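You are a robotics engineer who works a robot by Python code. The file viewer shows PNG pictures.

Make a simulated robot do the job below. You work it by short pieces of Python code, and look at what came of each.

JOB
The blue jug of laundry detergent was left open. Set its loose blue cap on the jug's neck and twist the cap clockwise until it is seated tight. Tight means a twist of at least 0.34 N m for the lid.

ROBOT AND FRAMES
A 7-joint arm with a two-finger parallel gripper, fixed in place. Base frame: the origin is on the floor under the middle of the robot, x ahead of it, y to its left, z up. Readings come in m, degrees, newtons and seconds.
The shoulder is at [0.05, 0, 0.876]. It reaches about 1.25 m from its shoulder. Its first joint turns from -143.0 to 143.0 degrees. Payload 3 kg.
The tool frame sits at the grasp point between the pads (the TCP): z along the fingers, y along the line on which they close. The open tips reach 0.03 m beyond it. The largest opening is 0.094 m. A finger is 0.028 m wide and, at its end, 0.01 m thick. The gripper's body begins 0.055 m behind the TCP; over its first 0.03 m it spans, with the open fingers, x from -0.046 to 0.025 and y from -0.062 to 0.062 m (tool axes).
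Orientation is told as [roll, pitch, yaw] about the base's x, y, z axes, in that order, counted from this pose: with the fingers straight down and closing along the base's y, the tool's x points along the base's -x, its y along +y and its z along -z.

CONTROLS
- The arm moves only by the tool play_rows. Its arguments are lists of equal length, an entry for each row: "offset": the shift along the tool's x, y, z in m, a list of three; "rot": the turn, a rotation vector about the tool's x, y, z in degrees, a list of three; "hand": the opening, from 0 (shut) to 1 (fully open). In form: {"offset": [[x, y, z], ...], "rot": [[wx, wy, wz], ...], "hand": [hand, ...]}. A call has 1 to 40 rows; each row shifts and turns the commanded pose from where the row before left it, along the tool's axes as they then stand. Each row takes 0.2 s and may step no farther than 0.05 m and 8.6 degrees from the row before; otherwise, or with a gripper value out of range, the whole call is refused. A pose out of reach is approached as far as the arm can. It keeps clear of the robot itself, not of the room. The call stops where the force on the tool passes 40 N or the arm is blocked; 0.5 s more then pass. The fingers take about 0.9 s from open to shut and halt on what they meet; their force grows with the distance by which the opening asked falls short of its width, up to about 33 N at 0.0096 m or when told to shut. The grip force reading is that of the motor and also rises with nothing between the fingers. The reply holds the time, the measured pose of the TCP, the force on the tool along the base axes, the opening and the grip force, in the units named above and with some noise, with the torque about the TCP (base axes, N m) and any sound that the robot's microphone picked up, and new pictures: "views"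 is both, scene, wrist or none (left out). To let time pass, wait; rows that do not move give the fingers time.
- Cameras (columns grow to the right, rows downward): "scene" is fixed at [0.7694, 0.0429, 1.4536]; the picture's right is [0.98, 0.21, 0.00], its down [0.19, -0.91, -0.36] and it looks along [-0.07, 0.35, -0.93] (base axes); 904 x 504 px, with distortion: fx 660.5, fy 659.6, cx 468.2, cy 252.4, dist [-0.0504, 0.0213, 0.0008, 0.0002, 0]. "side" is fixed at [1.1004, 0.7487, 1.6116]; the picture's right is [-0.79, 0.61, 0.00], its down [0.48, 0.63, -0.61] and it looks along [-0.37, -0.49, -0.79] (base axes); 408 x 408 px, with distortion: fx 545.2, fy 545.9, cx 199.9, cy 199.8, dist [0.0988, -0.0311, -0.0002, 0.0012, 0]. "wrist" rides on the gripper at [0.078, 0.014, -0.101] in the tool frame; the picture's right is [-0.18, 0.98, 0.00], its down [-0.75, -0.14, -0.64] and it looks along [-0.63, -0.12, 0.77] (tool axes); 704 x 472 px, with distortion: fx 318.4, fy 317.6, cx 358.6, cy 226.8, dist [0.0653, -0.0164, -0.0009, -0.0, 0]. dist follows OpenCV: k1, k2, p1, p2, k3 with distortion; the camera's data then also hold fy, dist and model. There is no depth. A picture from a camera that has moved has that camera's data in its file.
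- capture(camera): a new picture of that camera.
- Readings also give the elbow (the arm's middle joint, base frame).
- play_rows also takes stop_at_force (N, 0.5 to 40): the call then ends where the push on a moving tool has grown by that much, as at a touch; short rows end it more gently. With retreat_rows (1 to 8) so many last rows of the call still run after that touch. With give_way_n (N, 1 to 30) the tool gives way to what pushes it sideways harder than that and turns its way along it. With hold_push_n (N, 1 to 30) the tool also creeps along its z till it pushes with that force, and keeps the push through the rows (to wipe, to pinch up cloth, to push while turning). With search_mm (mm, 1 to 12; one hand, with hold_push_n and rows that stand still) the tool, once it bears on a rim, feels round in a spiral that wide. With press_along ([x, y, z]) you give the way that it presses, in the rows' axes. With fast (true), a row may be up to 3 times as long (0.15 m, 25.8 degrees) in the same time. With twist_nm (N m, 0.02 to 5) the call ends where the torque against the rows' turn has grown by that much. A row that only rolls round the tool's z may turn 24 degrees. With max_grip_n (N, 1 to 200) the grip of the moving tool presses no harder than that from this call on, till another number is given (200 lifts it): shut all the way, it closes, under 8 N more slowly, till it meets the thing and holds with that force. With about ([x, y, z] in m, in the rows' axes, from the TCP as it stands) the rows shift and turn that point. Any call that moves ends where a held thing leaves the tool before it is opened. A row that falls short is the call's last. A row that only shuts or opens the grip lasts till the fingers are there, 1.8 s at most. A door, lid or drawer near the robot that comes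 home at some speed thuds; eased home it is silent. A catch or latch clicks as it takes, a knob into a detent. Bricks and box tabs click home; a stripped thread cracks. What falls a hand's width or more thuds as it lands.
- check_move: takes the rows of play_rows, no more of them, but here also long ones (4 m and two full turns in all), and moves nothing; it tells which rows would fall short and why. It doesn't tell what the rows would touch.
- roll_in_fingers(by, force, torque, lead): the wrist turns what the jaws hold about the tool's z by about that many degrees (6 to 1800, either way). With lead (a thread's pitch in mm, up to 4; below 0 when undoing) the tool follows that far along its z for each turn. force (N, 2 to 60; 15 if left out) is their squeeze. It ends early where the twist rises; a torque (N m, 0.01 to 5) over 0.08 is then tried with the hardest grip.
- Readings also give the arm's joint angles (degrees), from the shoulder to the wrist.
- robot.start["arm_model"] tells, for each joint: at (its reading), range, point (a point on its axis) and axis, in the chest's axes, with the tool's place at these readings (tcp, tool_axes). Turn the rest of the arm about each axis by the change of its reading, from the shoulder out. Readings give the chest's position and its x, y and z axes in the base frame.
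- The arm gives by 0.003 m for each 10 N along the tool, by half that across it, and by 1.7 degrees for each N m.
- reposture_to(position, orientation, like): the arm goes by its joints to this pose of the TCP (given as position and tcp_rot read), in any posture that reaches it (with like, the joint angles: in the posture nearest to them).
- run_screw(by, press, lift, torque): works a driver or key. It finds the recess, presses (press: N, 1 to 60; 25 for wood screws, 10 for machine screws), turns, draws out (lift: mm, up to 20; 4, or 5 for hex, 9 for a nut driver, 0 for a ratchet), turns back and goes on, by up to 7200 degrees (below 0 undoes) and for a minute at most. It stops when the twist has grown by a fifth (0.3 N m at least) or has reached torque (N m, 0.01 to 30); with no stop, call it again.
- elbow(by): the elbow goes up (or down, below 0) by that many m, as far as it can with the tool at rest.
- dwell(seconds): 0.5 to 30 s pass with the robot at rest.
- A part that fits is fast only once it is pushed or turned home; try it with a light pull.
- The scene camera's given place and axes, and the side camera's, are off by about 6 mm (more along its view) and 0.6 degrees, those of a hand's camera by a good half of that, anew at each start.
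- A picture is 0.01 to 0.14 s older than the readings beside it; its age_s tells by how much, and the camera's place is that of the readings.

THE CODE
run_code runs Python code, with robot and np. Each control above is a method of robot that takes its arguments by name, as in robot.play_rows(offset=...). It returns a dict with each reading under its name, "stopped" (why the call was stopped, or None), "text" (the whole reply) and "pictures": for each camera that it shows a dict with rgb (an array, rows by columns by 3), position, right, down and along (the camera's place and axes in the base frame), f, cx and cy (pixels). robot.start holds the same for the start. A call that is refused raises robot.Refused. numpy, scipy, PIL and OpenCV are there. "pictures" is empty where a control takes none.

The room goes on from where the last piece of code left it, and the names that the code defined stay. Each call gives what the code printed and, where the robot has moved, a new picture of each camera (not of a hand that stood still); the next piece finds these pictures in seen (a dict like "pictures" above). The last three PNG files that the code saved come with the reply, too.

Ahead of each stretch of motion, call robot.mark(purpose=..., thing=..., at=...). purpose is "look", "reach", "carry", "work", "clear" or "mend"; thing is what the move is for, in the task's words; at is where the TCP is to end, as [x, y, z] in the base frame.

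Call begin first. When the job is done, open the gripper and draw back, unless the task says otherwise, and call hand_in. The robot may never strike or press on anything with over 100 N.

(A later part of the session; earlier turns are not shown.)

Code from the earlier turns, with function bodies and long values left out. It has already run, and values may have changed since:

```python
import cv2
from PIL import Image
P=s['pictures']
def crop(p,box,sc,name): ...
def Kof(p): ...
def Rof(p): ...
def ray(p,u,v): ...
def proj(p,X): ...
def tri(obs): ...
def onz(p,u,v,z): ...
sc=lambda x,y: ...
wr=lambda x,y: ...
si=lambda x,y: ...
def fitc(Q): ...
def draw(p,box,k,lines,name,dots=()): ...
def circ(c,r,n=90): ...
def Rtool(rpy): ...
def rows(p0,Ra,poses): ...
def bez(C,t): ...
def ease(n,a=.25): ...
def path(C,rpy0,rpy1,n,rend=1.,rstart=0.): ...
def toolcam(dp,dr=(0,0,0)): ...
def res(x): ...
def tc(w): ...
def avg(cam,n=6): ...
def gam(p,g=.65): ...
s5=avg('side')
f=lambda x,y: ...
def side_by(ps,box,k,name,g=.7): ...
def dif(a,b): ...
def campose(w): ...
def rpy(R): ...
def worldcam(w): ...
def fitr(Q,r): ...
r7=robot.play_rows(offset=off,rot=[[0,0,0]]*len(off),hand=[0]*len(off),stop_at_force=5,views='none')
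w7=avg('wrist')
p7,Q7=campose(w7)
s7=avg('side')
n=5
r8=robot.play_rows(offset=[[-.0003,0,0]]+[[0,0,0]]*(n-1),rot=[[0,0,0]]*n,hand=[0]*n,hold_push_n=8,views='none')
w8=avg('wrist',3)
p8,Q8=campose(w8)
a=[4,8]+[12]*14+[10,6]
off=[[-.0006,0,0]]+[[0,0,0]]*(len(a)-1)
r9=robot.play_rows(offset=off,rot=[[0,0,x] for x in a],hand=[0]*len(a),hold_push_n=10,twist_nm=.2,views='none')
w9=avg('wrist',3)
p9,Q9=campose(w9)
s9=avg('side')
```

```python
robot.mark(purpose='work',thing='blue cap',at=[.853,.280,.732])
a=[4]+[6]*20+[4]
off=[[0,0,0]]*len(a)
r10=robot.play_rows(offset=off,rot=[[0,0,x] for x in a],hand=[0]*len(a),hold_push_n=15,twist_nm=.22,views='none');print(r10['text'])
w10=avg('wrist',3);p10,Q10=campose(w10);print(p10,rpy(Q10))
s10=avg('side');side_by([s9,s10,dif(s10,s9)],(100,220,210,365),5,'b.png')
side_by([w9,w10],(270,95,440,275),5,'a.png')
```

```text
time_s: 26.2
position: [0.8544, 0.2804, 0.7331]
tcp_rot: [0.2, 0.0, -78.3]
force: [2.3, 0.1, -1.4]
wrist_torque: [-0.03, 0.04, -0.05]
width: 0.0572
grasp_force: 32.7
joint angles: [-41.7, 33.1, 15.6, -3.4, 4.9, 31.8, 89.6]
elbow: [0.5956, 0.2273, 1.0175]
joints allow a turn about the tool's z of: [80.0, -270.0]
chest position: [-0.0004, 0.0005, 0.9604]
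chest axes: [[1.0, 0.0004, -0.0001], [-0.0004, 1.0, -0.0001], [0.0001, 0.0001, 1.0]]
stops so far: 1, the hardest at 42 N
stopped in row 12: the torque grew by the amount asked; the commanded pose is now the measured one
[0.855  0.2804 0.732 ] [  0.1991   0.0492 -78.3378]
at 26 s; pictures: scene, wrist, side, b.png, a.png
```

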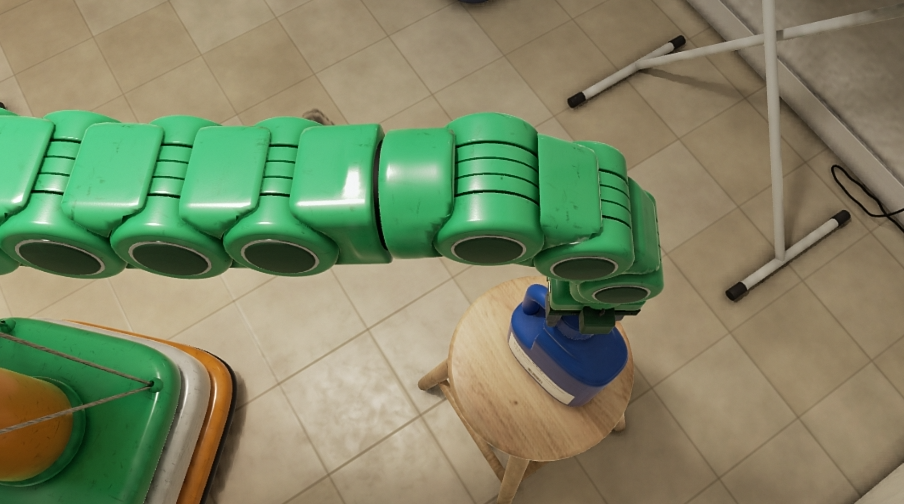

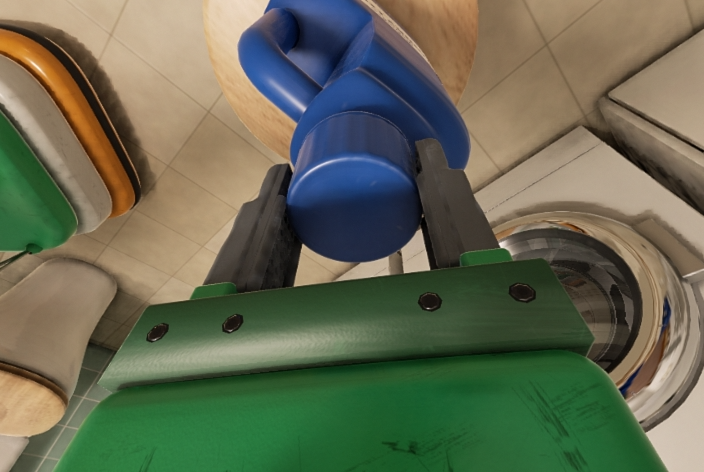

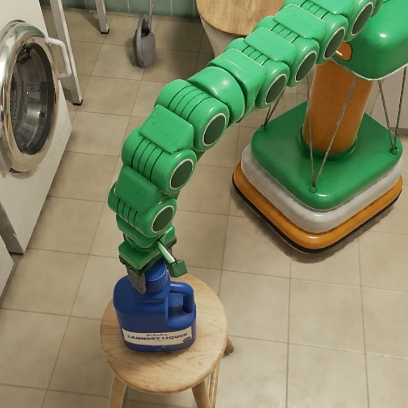

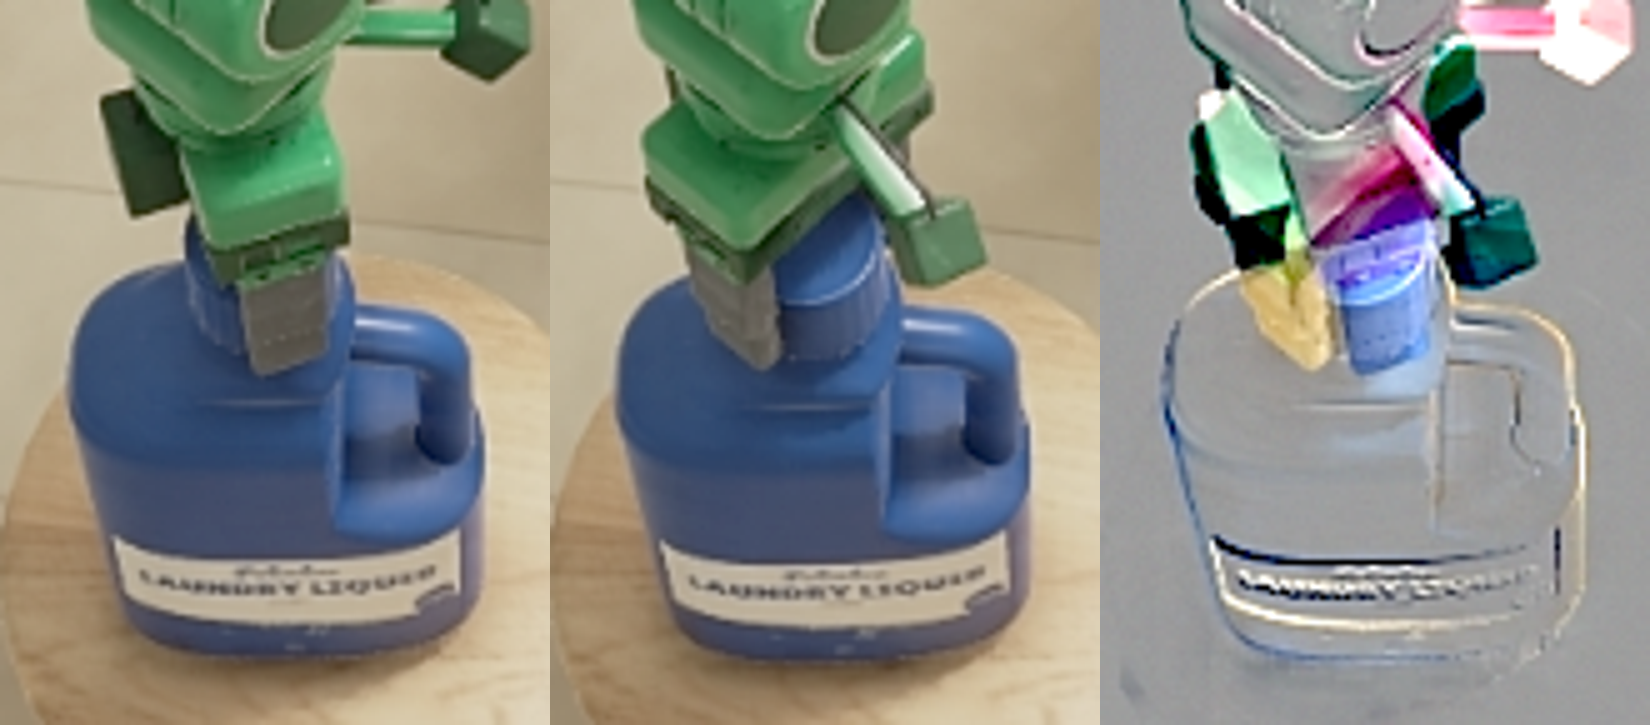

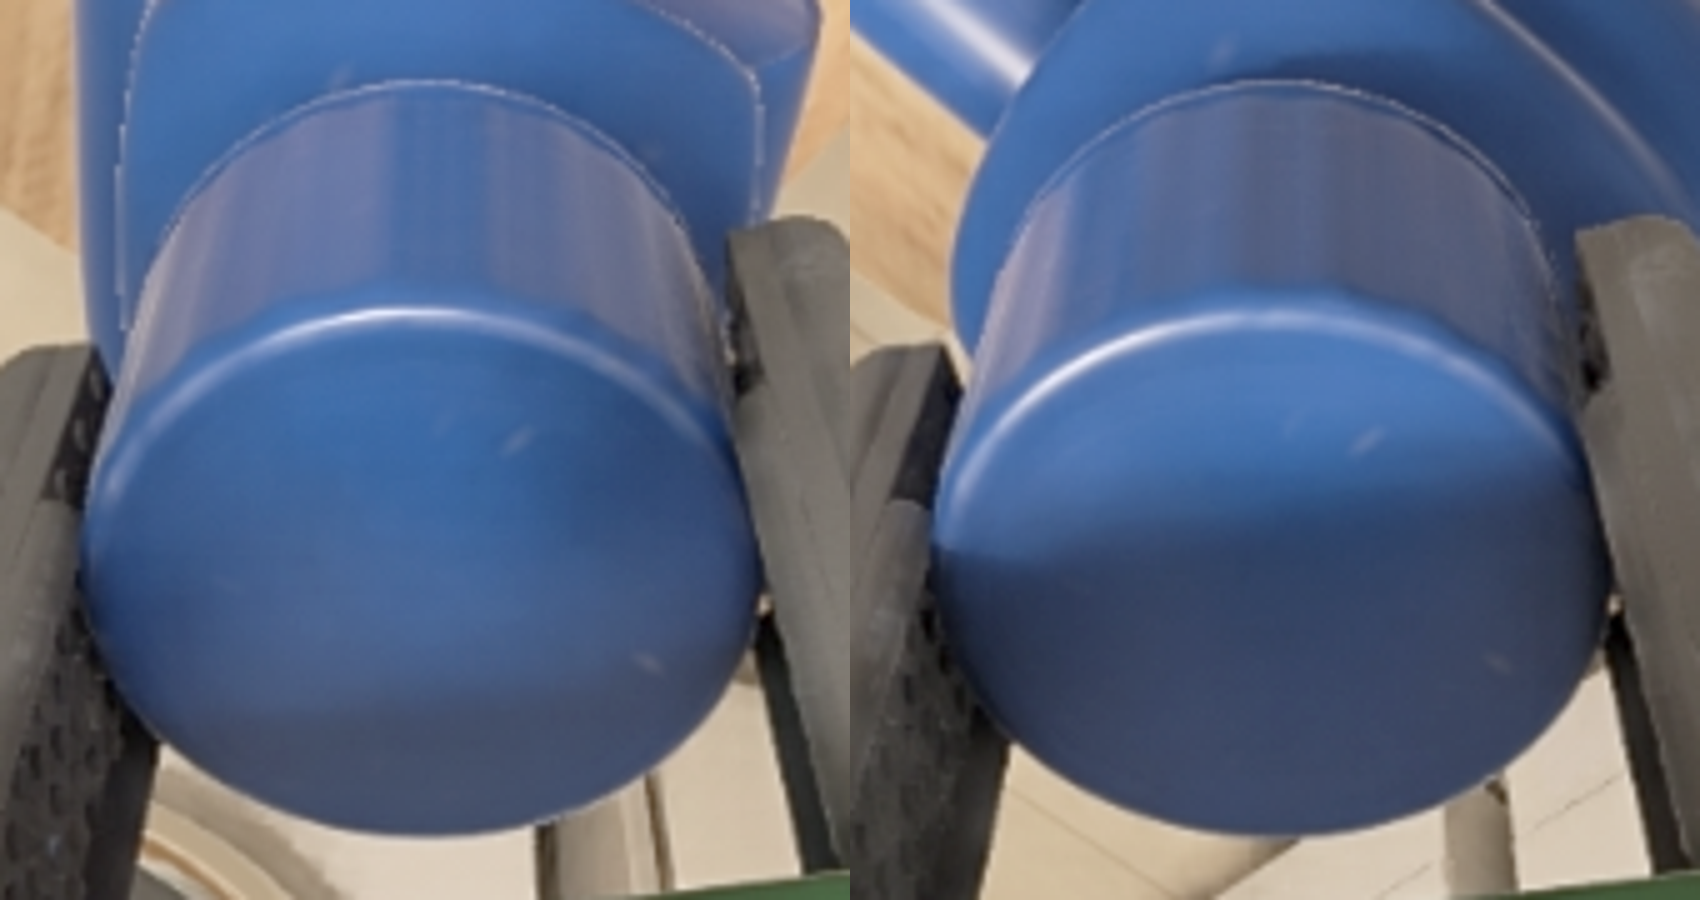

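```python
robot.mark(purpose='work',thing='blue cap',at=[.854,.280,.732])
a=[0]*3+[1.5]*6+[0,0]
off=[[0,0,0]]*len(a)
r11=robot.play_rows(offset=off,rot=[[0,0,x] for x in a],hand=[0]*len(a),hold_push_n=25,twist_nm=.6,views='none');print(r11['text'])
w11=avg('wrist',3);p11,Q11=campose(w11);print(p11,rpy(Q11))
s11=avg('side');side_by([s10,s11,dif(s11,s10)],(100,220,210,365),5,'b.png')
side_by([w10,w11,dif(w11,w10)],(230,0,480,275),3,'a.png')
```

```text
time_s: 30.2
position: [0.8554, 0.2818, 0.7326]
tcp_rot: [-0.1, 0.1, -86.8]
force: [-3.0, -0.4, 26.0]
mean force: [-2.22, -0.27, 25.1]
wrist_torque: [-0.05, 0.22, 0.37]
width: 0.0572
grasp_force: 32.7
joint angles: [-41.0, 33.3, 15.2, -3.7, 5.2, 32.1, 98.4]
elbow: [0.5945, 0.2279, 1.0176]
joints allow a turn about the tool's z of: [70.0, -280.0]
chest position: [-0.0006, 0.0004, 0.9604]
chest axes: [[1.0, 0.0004, 0.0002], [-0.0004, 1.0, 0.0], [-0.0002, 0.0, 1.0]]
stops so far: 1, the hardest at 42 N
[0.8564 0.2807 0.7324] [ -0.0541   0.0798 -86.8402]
at 30 s; pictures: scene, wrist, side, b.png
```

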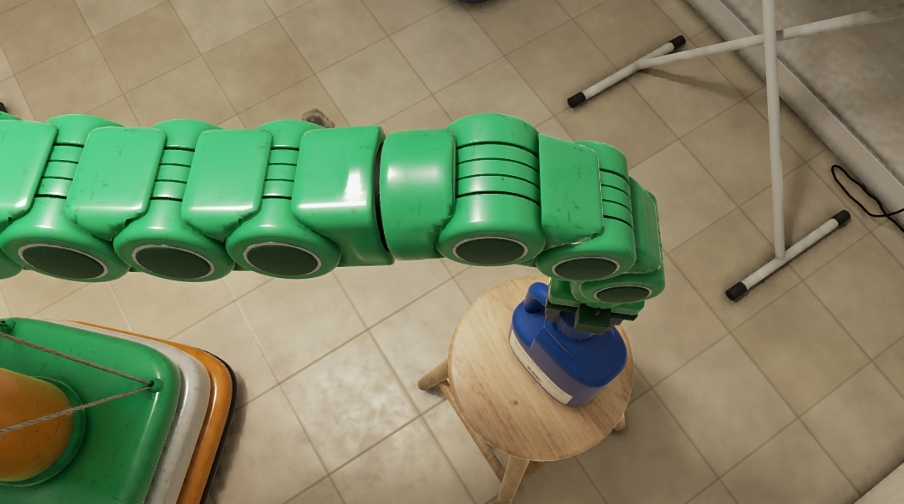

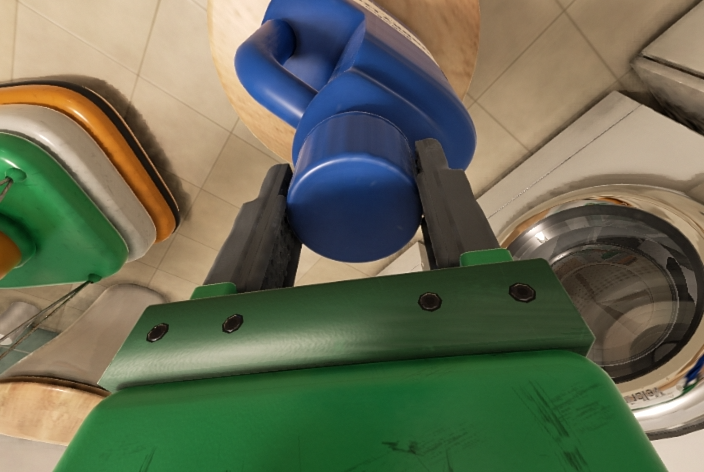

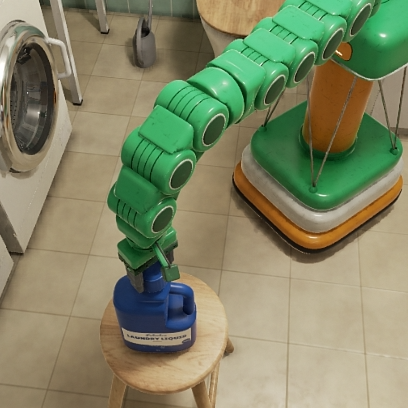

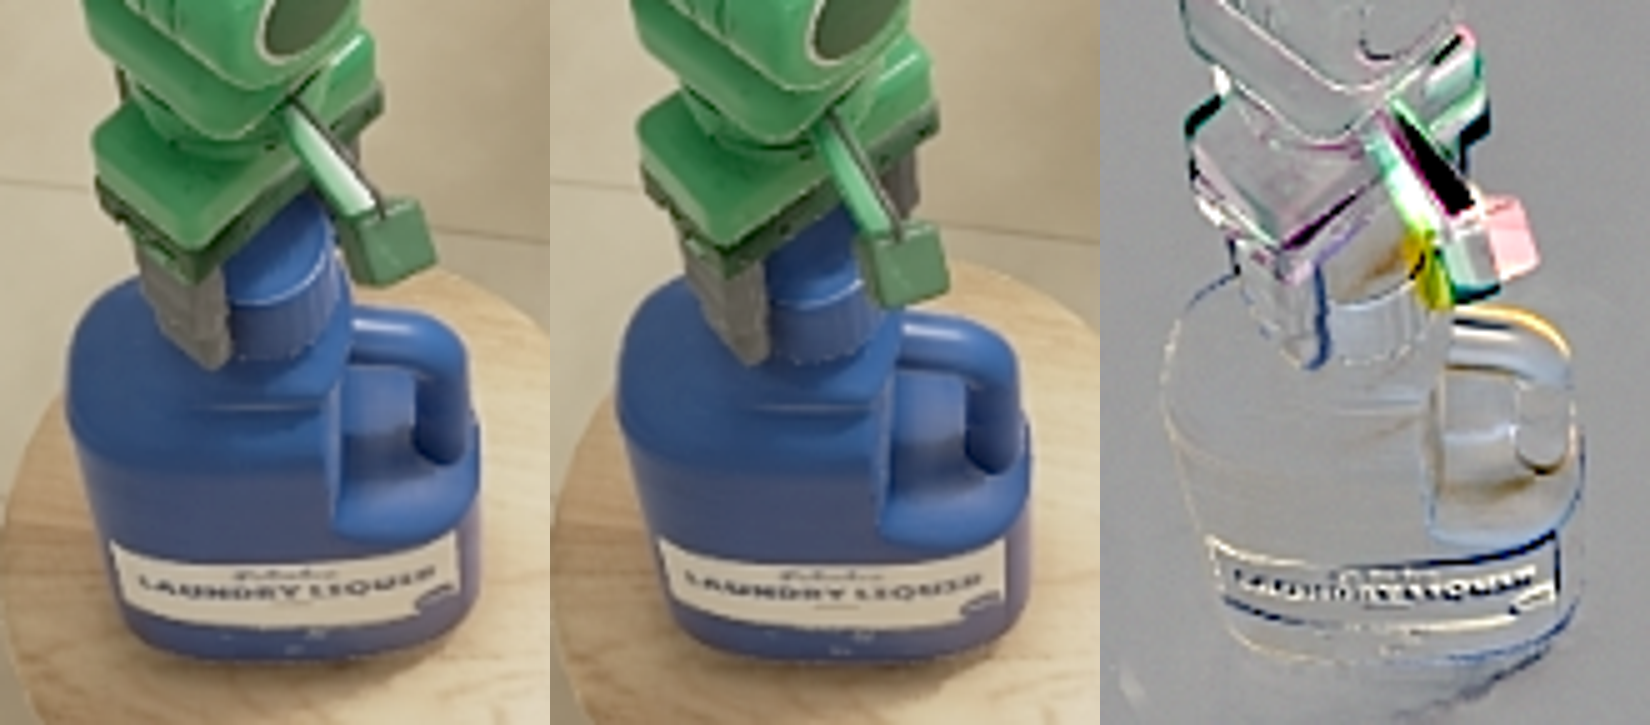

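```python
def polar(p,c,z,rs,th):
    X=np.array([[c[0]+r*np.cos(t),c[1]+r*np.sin(t),z] for r in rs for t in th]);q=proj(p,X).reshape(len(rs),len(th),2).astype(np.float32)
    return cv2.remap(p['rgb'],q[...,0],q[...,1],cv2.INTER_CUBIC)
def topview(p,c,z,h=.11,n=660,flip=1):
    a=np.linspace(-h,h,n);X,Y=np.meshgrid(a,-a*flip);q=proj(p,np.c_[X.ravel()+c[0],Y.ravel()+c[1],np.full(n*n,z)]).reshape(n,n,2).astype(np.float32)
    return cv2.remap(p['rgb'],q[...,0],q[...,1],cv2.INTER_CUBIC)
th=np.radians(np.arange(-90,60,.1))
for nm,w in (('w9',w9),('w10',w10),('w11',w11)):
    pass
ims=[polar(gam(tc(w)),(0,0),.075,np.linspace(.035,.095,240),th) for w in (w9,w10,w11)]
Image.fromarray(np.vstack(ims)).save('a.png')
Image.fromarray(np.hstack([topview(gam(worldcam(w)),(.854,.28),.657) for w in (w9,w10,w11)])).save('b.png')
side_by([P['side'],s10,s11],(115,315,205,360),7,'c.png')
```

```text
at 30 s; pictures: a.png, b.png, c.png
```

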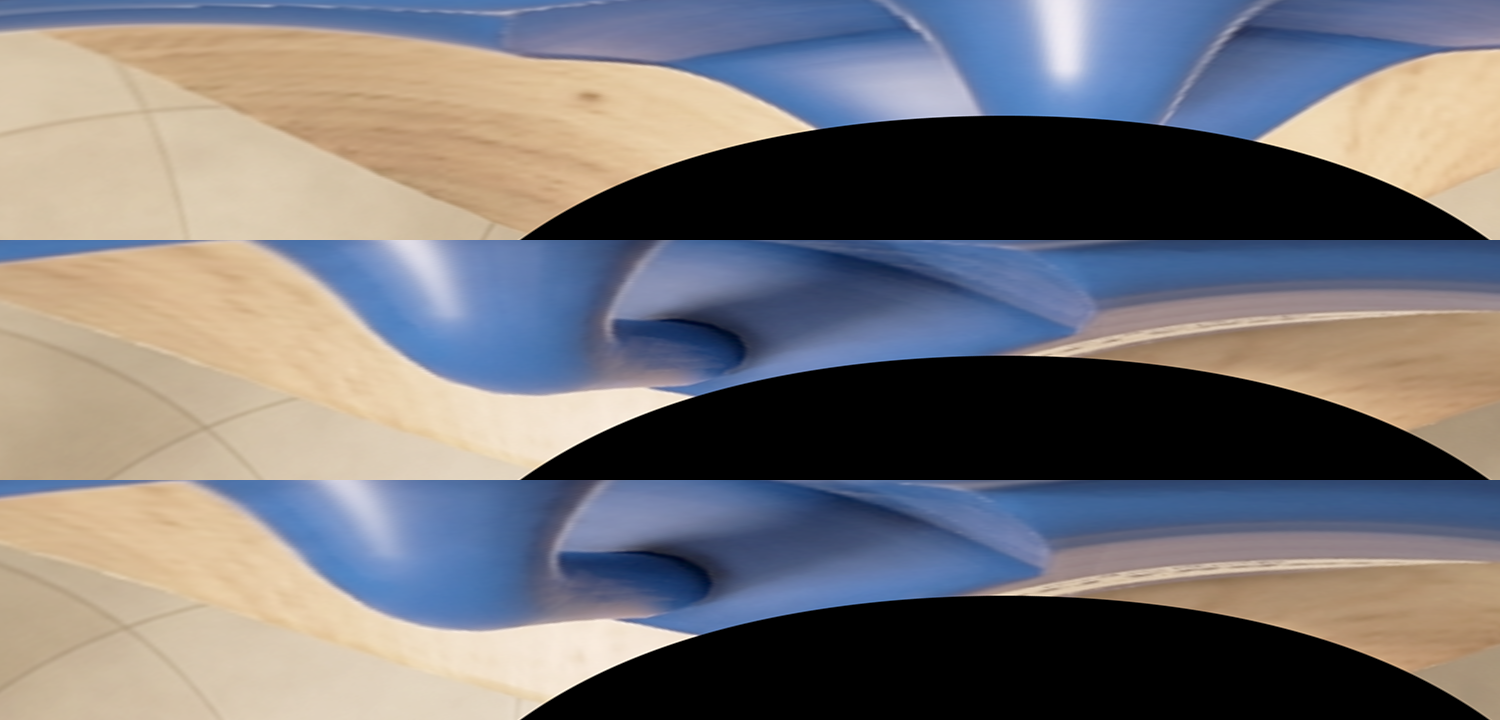

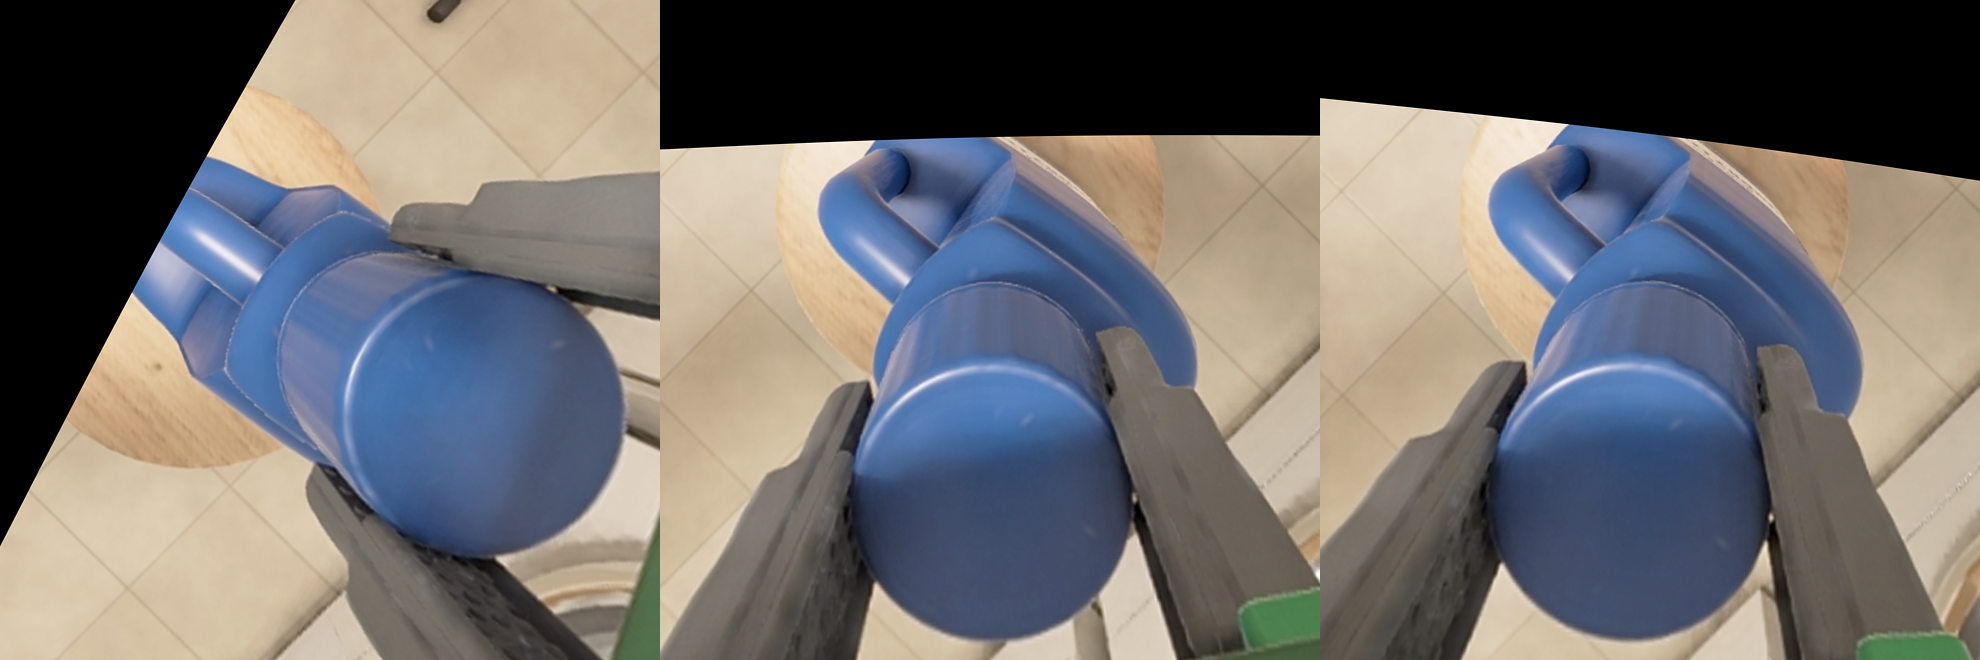

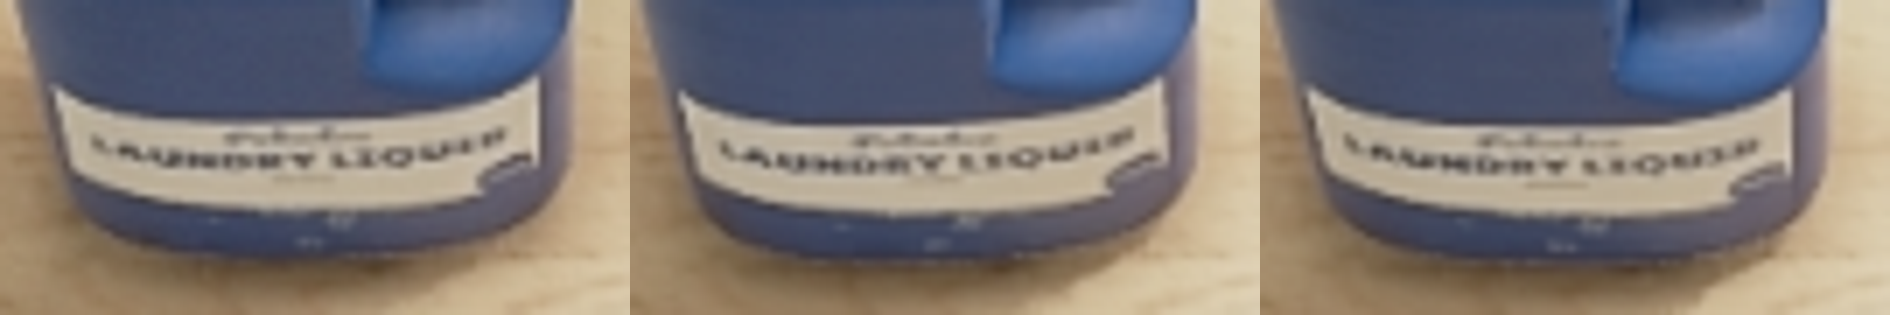

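```python
robot.mark(purpose='work',thing='blue cap',at=[.855,.281,.732])
a=[0,0]+[2]*4
off=[[0,0,0]]*len(a)
r12=robot.play_rows(offset=off,rot=[[0,0,x] for x in a],hand=[0]*len(a),hold_push_n=30,twist_nm=.3,views='none');print(r12['text'])
w12=avg('wrist',3);p12,Q12=campose(w12);print(p12,rpy(Q12))
s12=avg('side')
ims=[polar(gam(tc(w)),(0,0),.075,np.linspace(.035,.095,240),th) for w in (w10,w11,w12)]
Image.fromarray(np.vstack(ims)).save('a.png')
side_by([P['side'],s11,s12],(115,315,205,360),7,'c.png')
```

```text
time_s: 31.9
position: [0.8558, 0.2822, 0.7327]
tcp_rot: [-0.1, 0.2, -90.4]
force: [-0.3, -0.6, 1.6]
wrist_torque: [0.0, 0.05, -0.01]
width: 0.0572
grasp_force: 32.2
joint angles: [-40.9, 33.2, 15.1, -3.5, 5.0, 31.9, 102.0]
elbow: [0.5927, 0.2263, 1.0164]
joints allow a turn about the tool's z of: [70.0, -290.0]
chest position: [-0.0004, 0.0005, 0.9604]
chest axes: [[1.0, 0.0004, -0.0001], [-0.0004, 1.0, -0.0001], [0.0001, 0.0001, 1.0]]
stops so far: 1, the hardest at 42 N
stopped in row 5: the torque grew by the amount asked; the commanded pose is now the measured one
[0.8567 0.2814 0.7309] [ -0.0361   0.1762 -90.4771]
at 32 s; pictures: scene, wrist, side, a.png, c.png
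```

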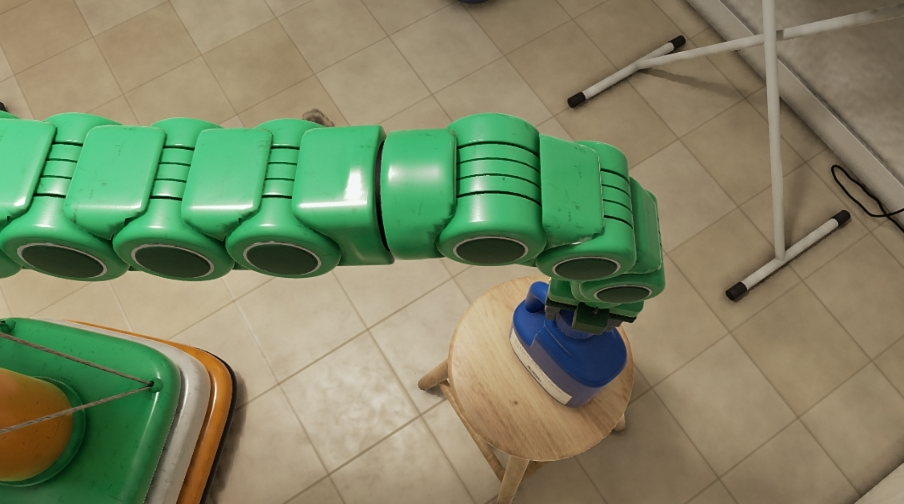

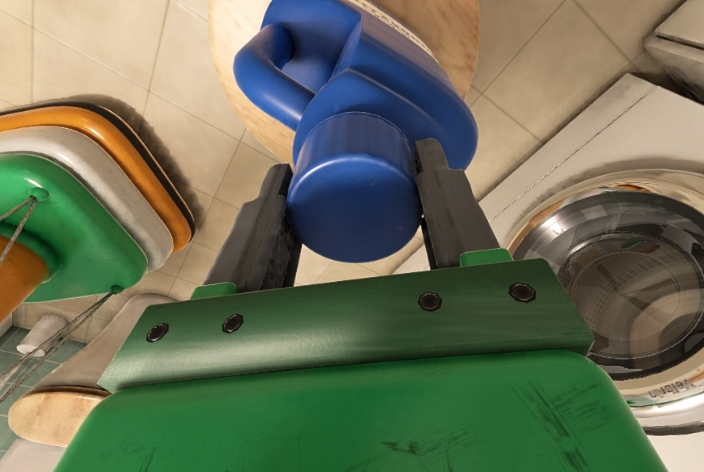

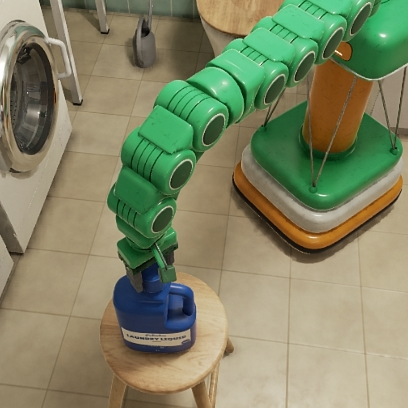

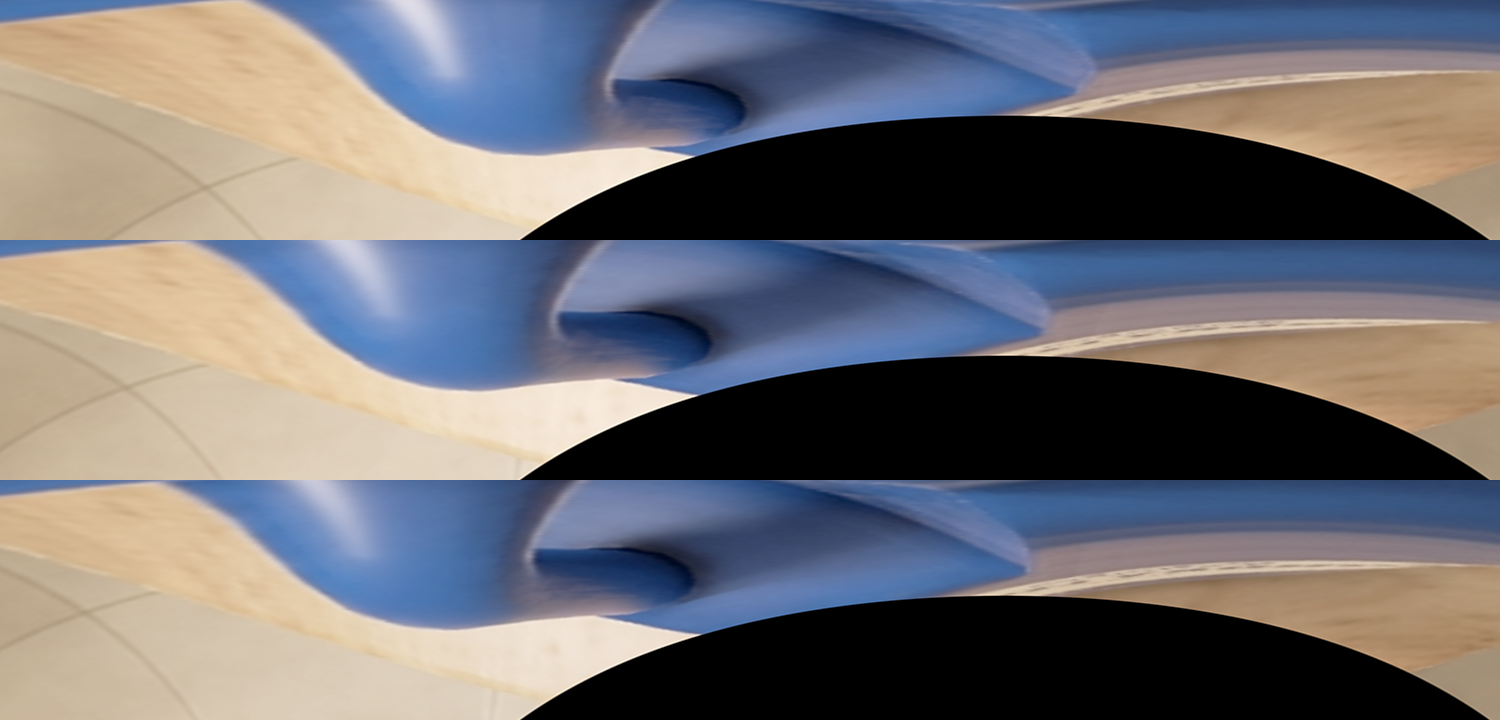

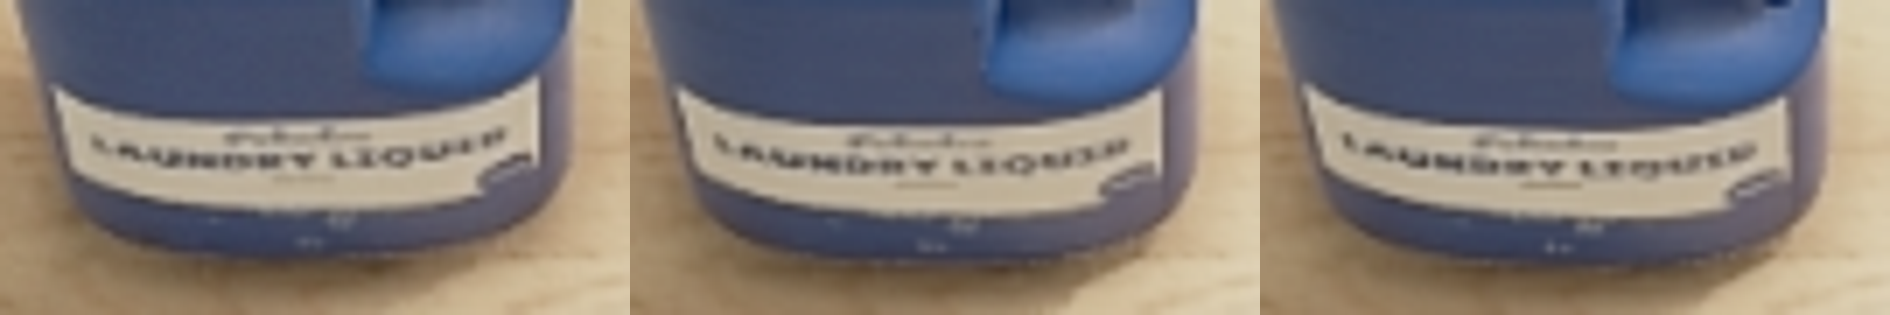

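```python
robot.mark(purpose='work',thing='blue cap',at=[.856,.281,.732])
a=[0]*4+[2]*5
off=[[0,0,0]]*len(a)
r13=robot.play_rows(offset=off,rot=[[0,0,x] for x in a],hand=[0]*len(a),hold_push_n=30,twist_nm=.65,views='none');print(r13['text'])
w13=avg('wrist',3);p13,Q13=campose(w13);print(p13,rpy(Q13))
s13=avg('side')
ims=[polar(gam(tc(w)),(0,0),.075,np.linspace(.035,.095,240),th) for w in (w11,w12,w13)]
Image.fromarray(np.vstack(ims)).save('a.png')
side_by([P['side'],s12,s13],(115,315,205,360),7,'c.png')
side_by([w10,w13],(270,95,440,275),5,'b.png')
```

```text
time_s: 34.7
position: [0.8566, 0.2829, 0.7321]
tcp_rot: [-0.1, 0.3, -98.8]
force: [-2.7, -0.6, 30.9]
wrist_torque: [-0.12, 0.19, 0.65]
width: 0.0572
grasp_force: 32.4
joint angles: [-40.3, 33.3, 14.7, -3.6, 5.1, 32.0, 110.8]
elbow: [0.5956, 0.2304, 1.0145]
joints allow a turn about the tool's z of: [60.0, -300.0]
chest position: [-0.0007, 0.0004, 0.9604]
chest axes: [[1.0, 0.0004, 0.0003], [-0.0004, 1.0, 0.0001], [-0.0003, -0.0001, 1.0]]
stops so far: 1, the hardest at 42 N
[0.8584 0.2836 0.7321] [ -0.0333   0.3887 -99.0139]
at 35 s; pictures: scene, wrist, side, a.png, c.png, b.png
```

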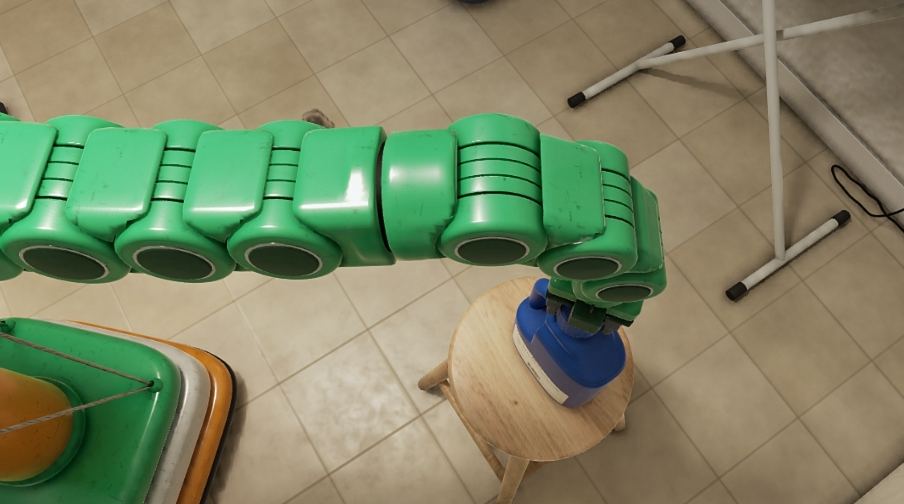

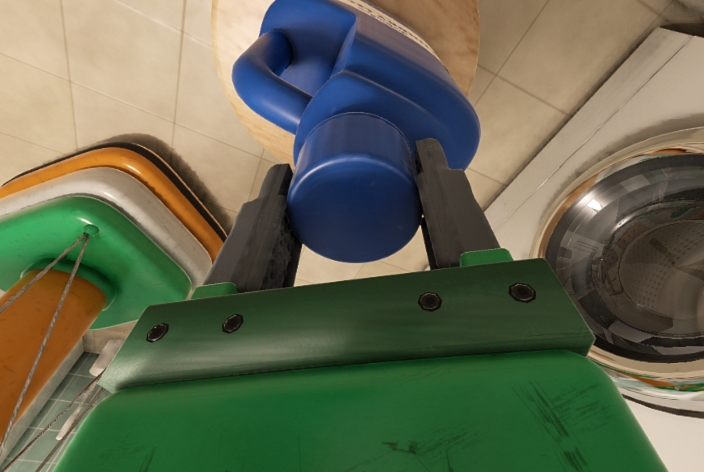

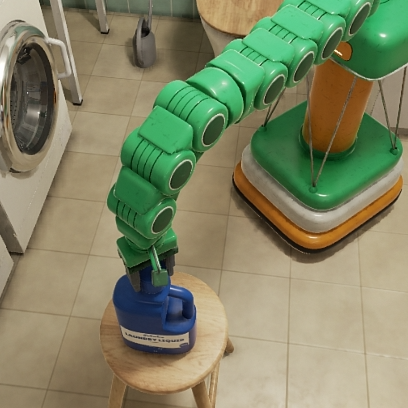

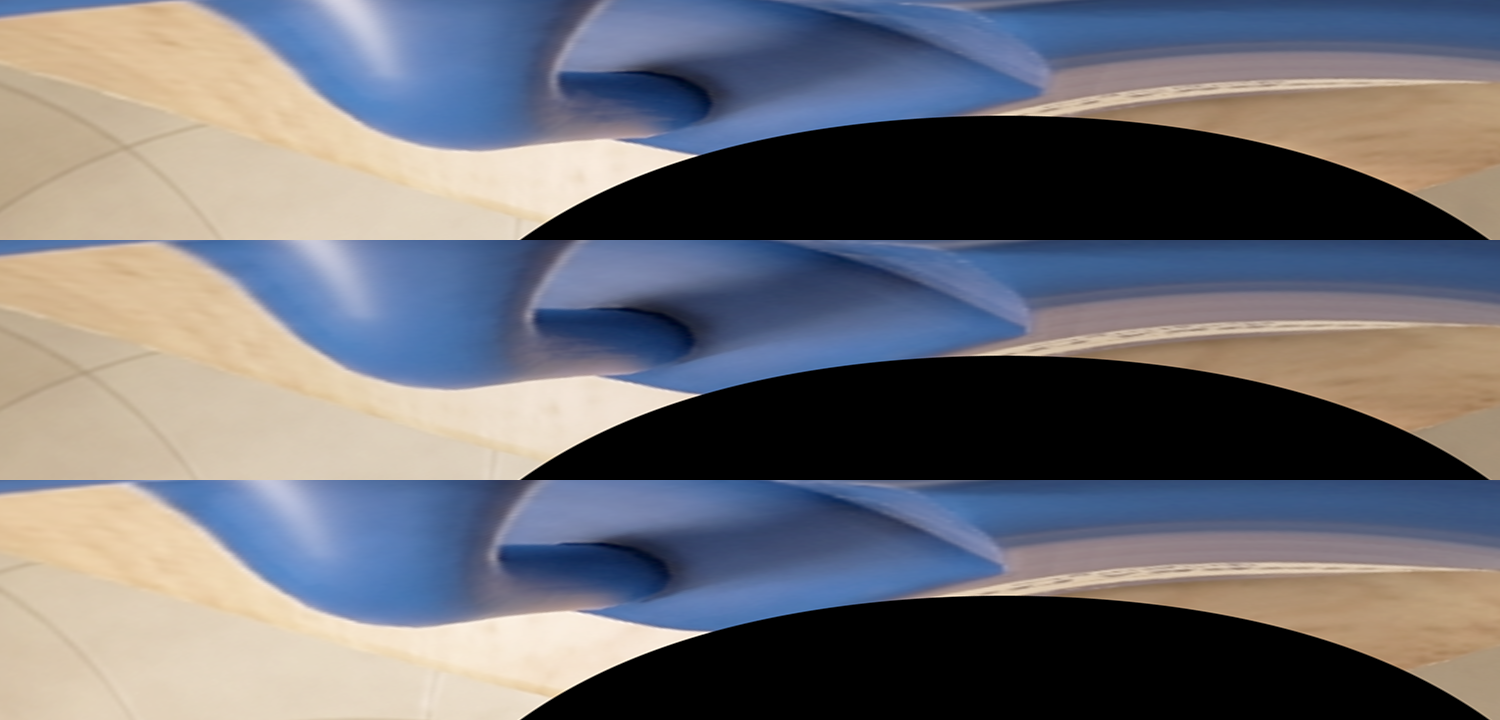

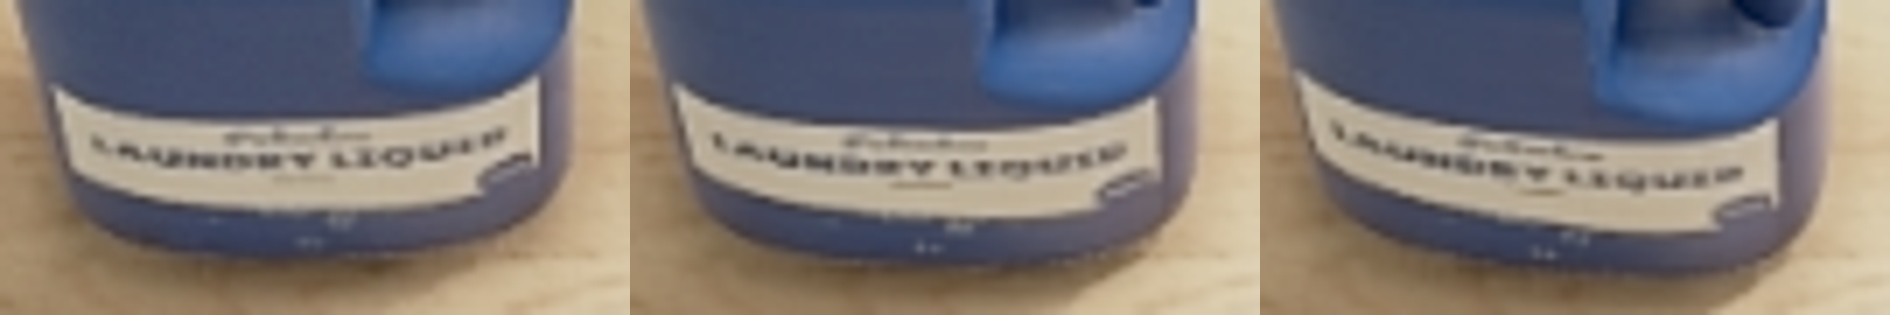

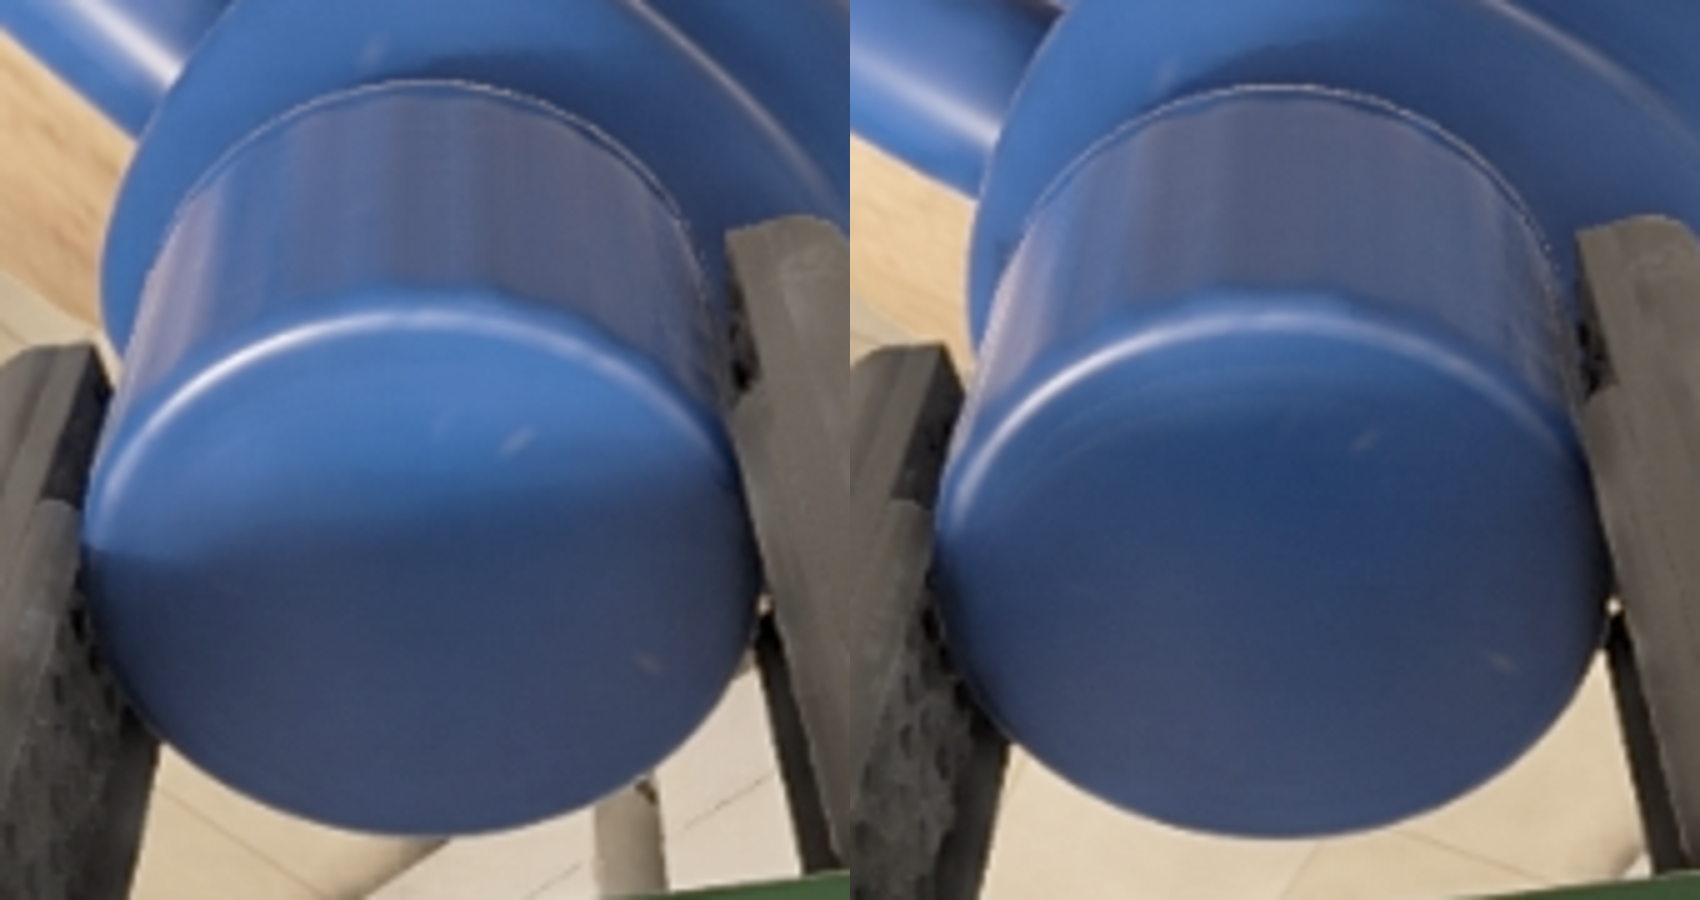

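```python
robot.mark(purpose='clear',thing='blue cap',at=[.78,.26,.90])
r14=robot.play_rows(offset=[[0,0,-.003],[0,0,-.003]],rot=[[0,0,0]]*2,hand=[0,0],views='none');print(r14['force'],r14['wrist_torque'],r14['position'])
fz=r14['force'][2]
if -3<fz<16:
    pa=np.array(r14['position']);Ra=Rtool(r14['tcp_rot'])
    ps=path([pa,pa+[0,0,.14],[.78,.26,.90]],r14['tcp_rot'],r14['tcp_rot'],8)
    off,rot=rows(pa,Ra,ps)
    off=[[0,0,-max(fz,0)*.00025],[0,0,0]]+off;rot=[[0,0,0]]*len(off)
    r15=robot.play_rows(offset=off,rot=rot,hand=[.6,.85]+[1]*8,views='none');print(r15['text'])
    s15=avg('side');c15=avg('scene');w15=avg('wrist')
    side_by([P['side'],s15],(100,220,230,385),6,'a.png',.8)
    side_by([P['scene'],c15],(440,260,660,480),4,'b.png',.8)
```

```text
[-2.1, 2.8, 15.5] [-0.09, 0.18, 0.37] [0.8569, 0.2828, 0.7321]
time_s: 38.6
position: [0.7782, 0.2604, 0.8983]
tcp_rot: [0.0, 0.1, -100.3]
force: [-0.4, 0.3, 0.1]
wrist_torque: [0.01, 0.04, 0.05]
width: 0.0939
grasp_force: 0.2
joint angles: [-47.1, 20.5, 19.2, 8.0, -17.4, 27.2, 115.3]
elbow: [0.5312, 0.192, 1.2341]
joints allow a turn about the tool's z of: [60.0, -290.0]
chest position: [-0.0004, 0.0005, 0.9604]
chest axes: [[1.0, 0.0004, -0.0001], [-0.0004, 1.0, -0.0001], [0.0001, 0.0001, 1.0]]
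stops so far: 1, the hardest at 42 N
at 39 s; pictures: scene, wrist, side, a.png, b.png
```

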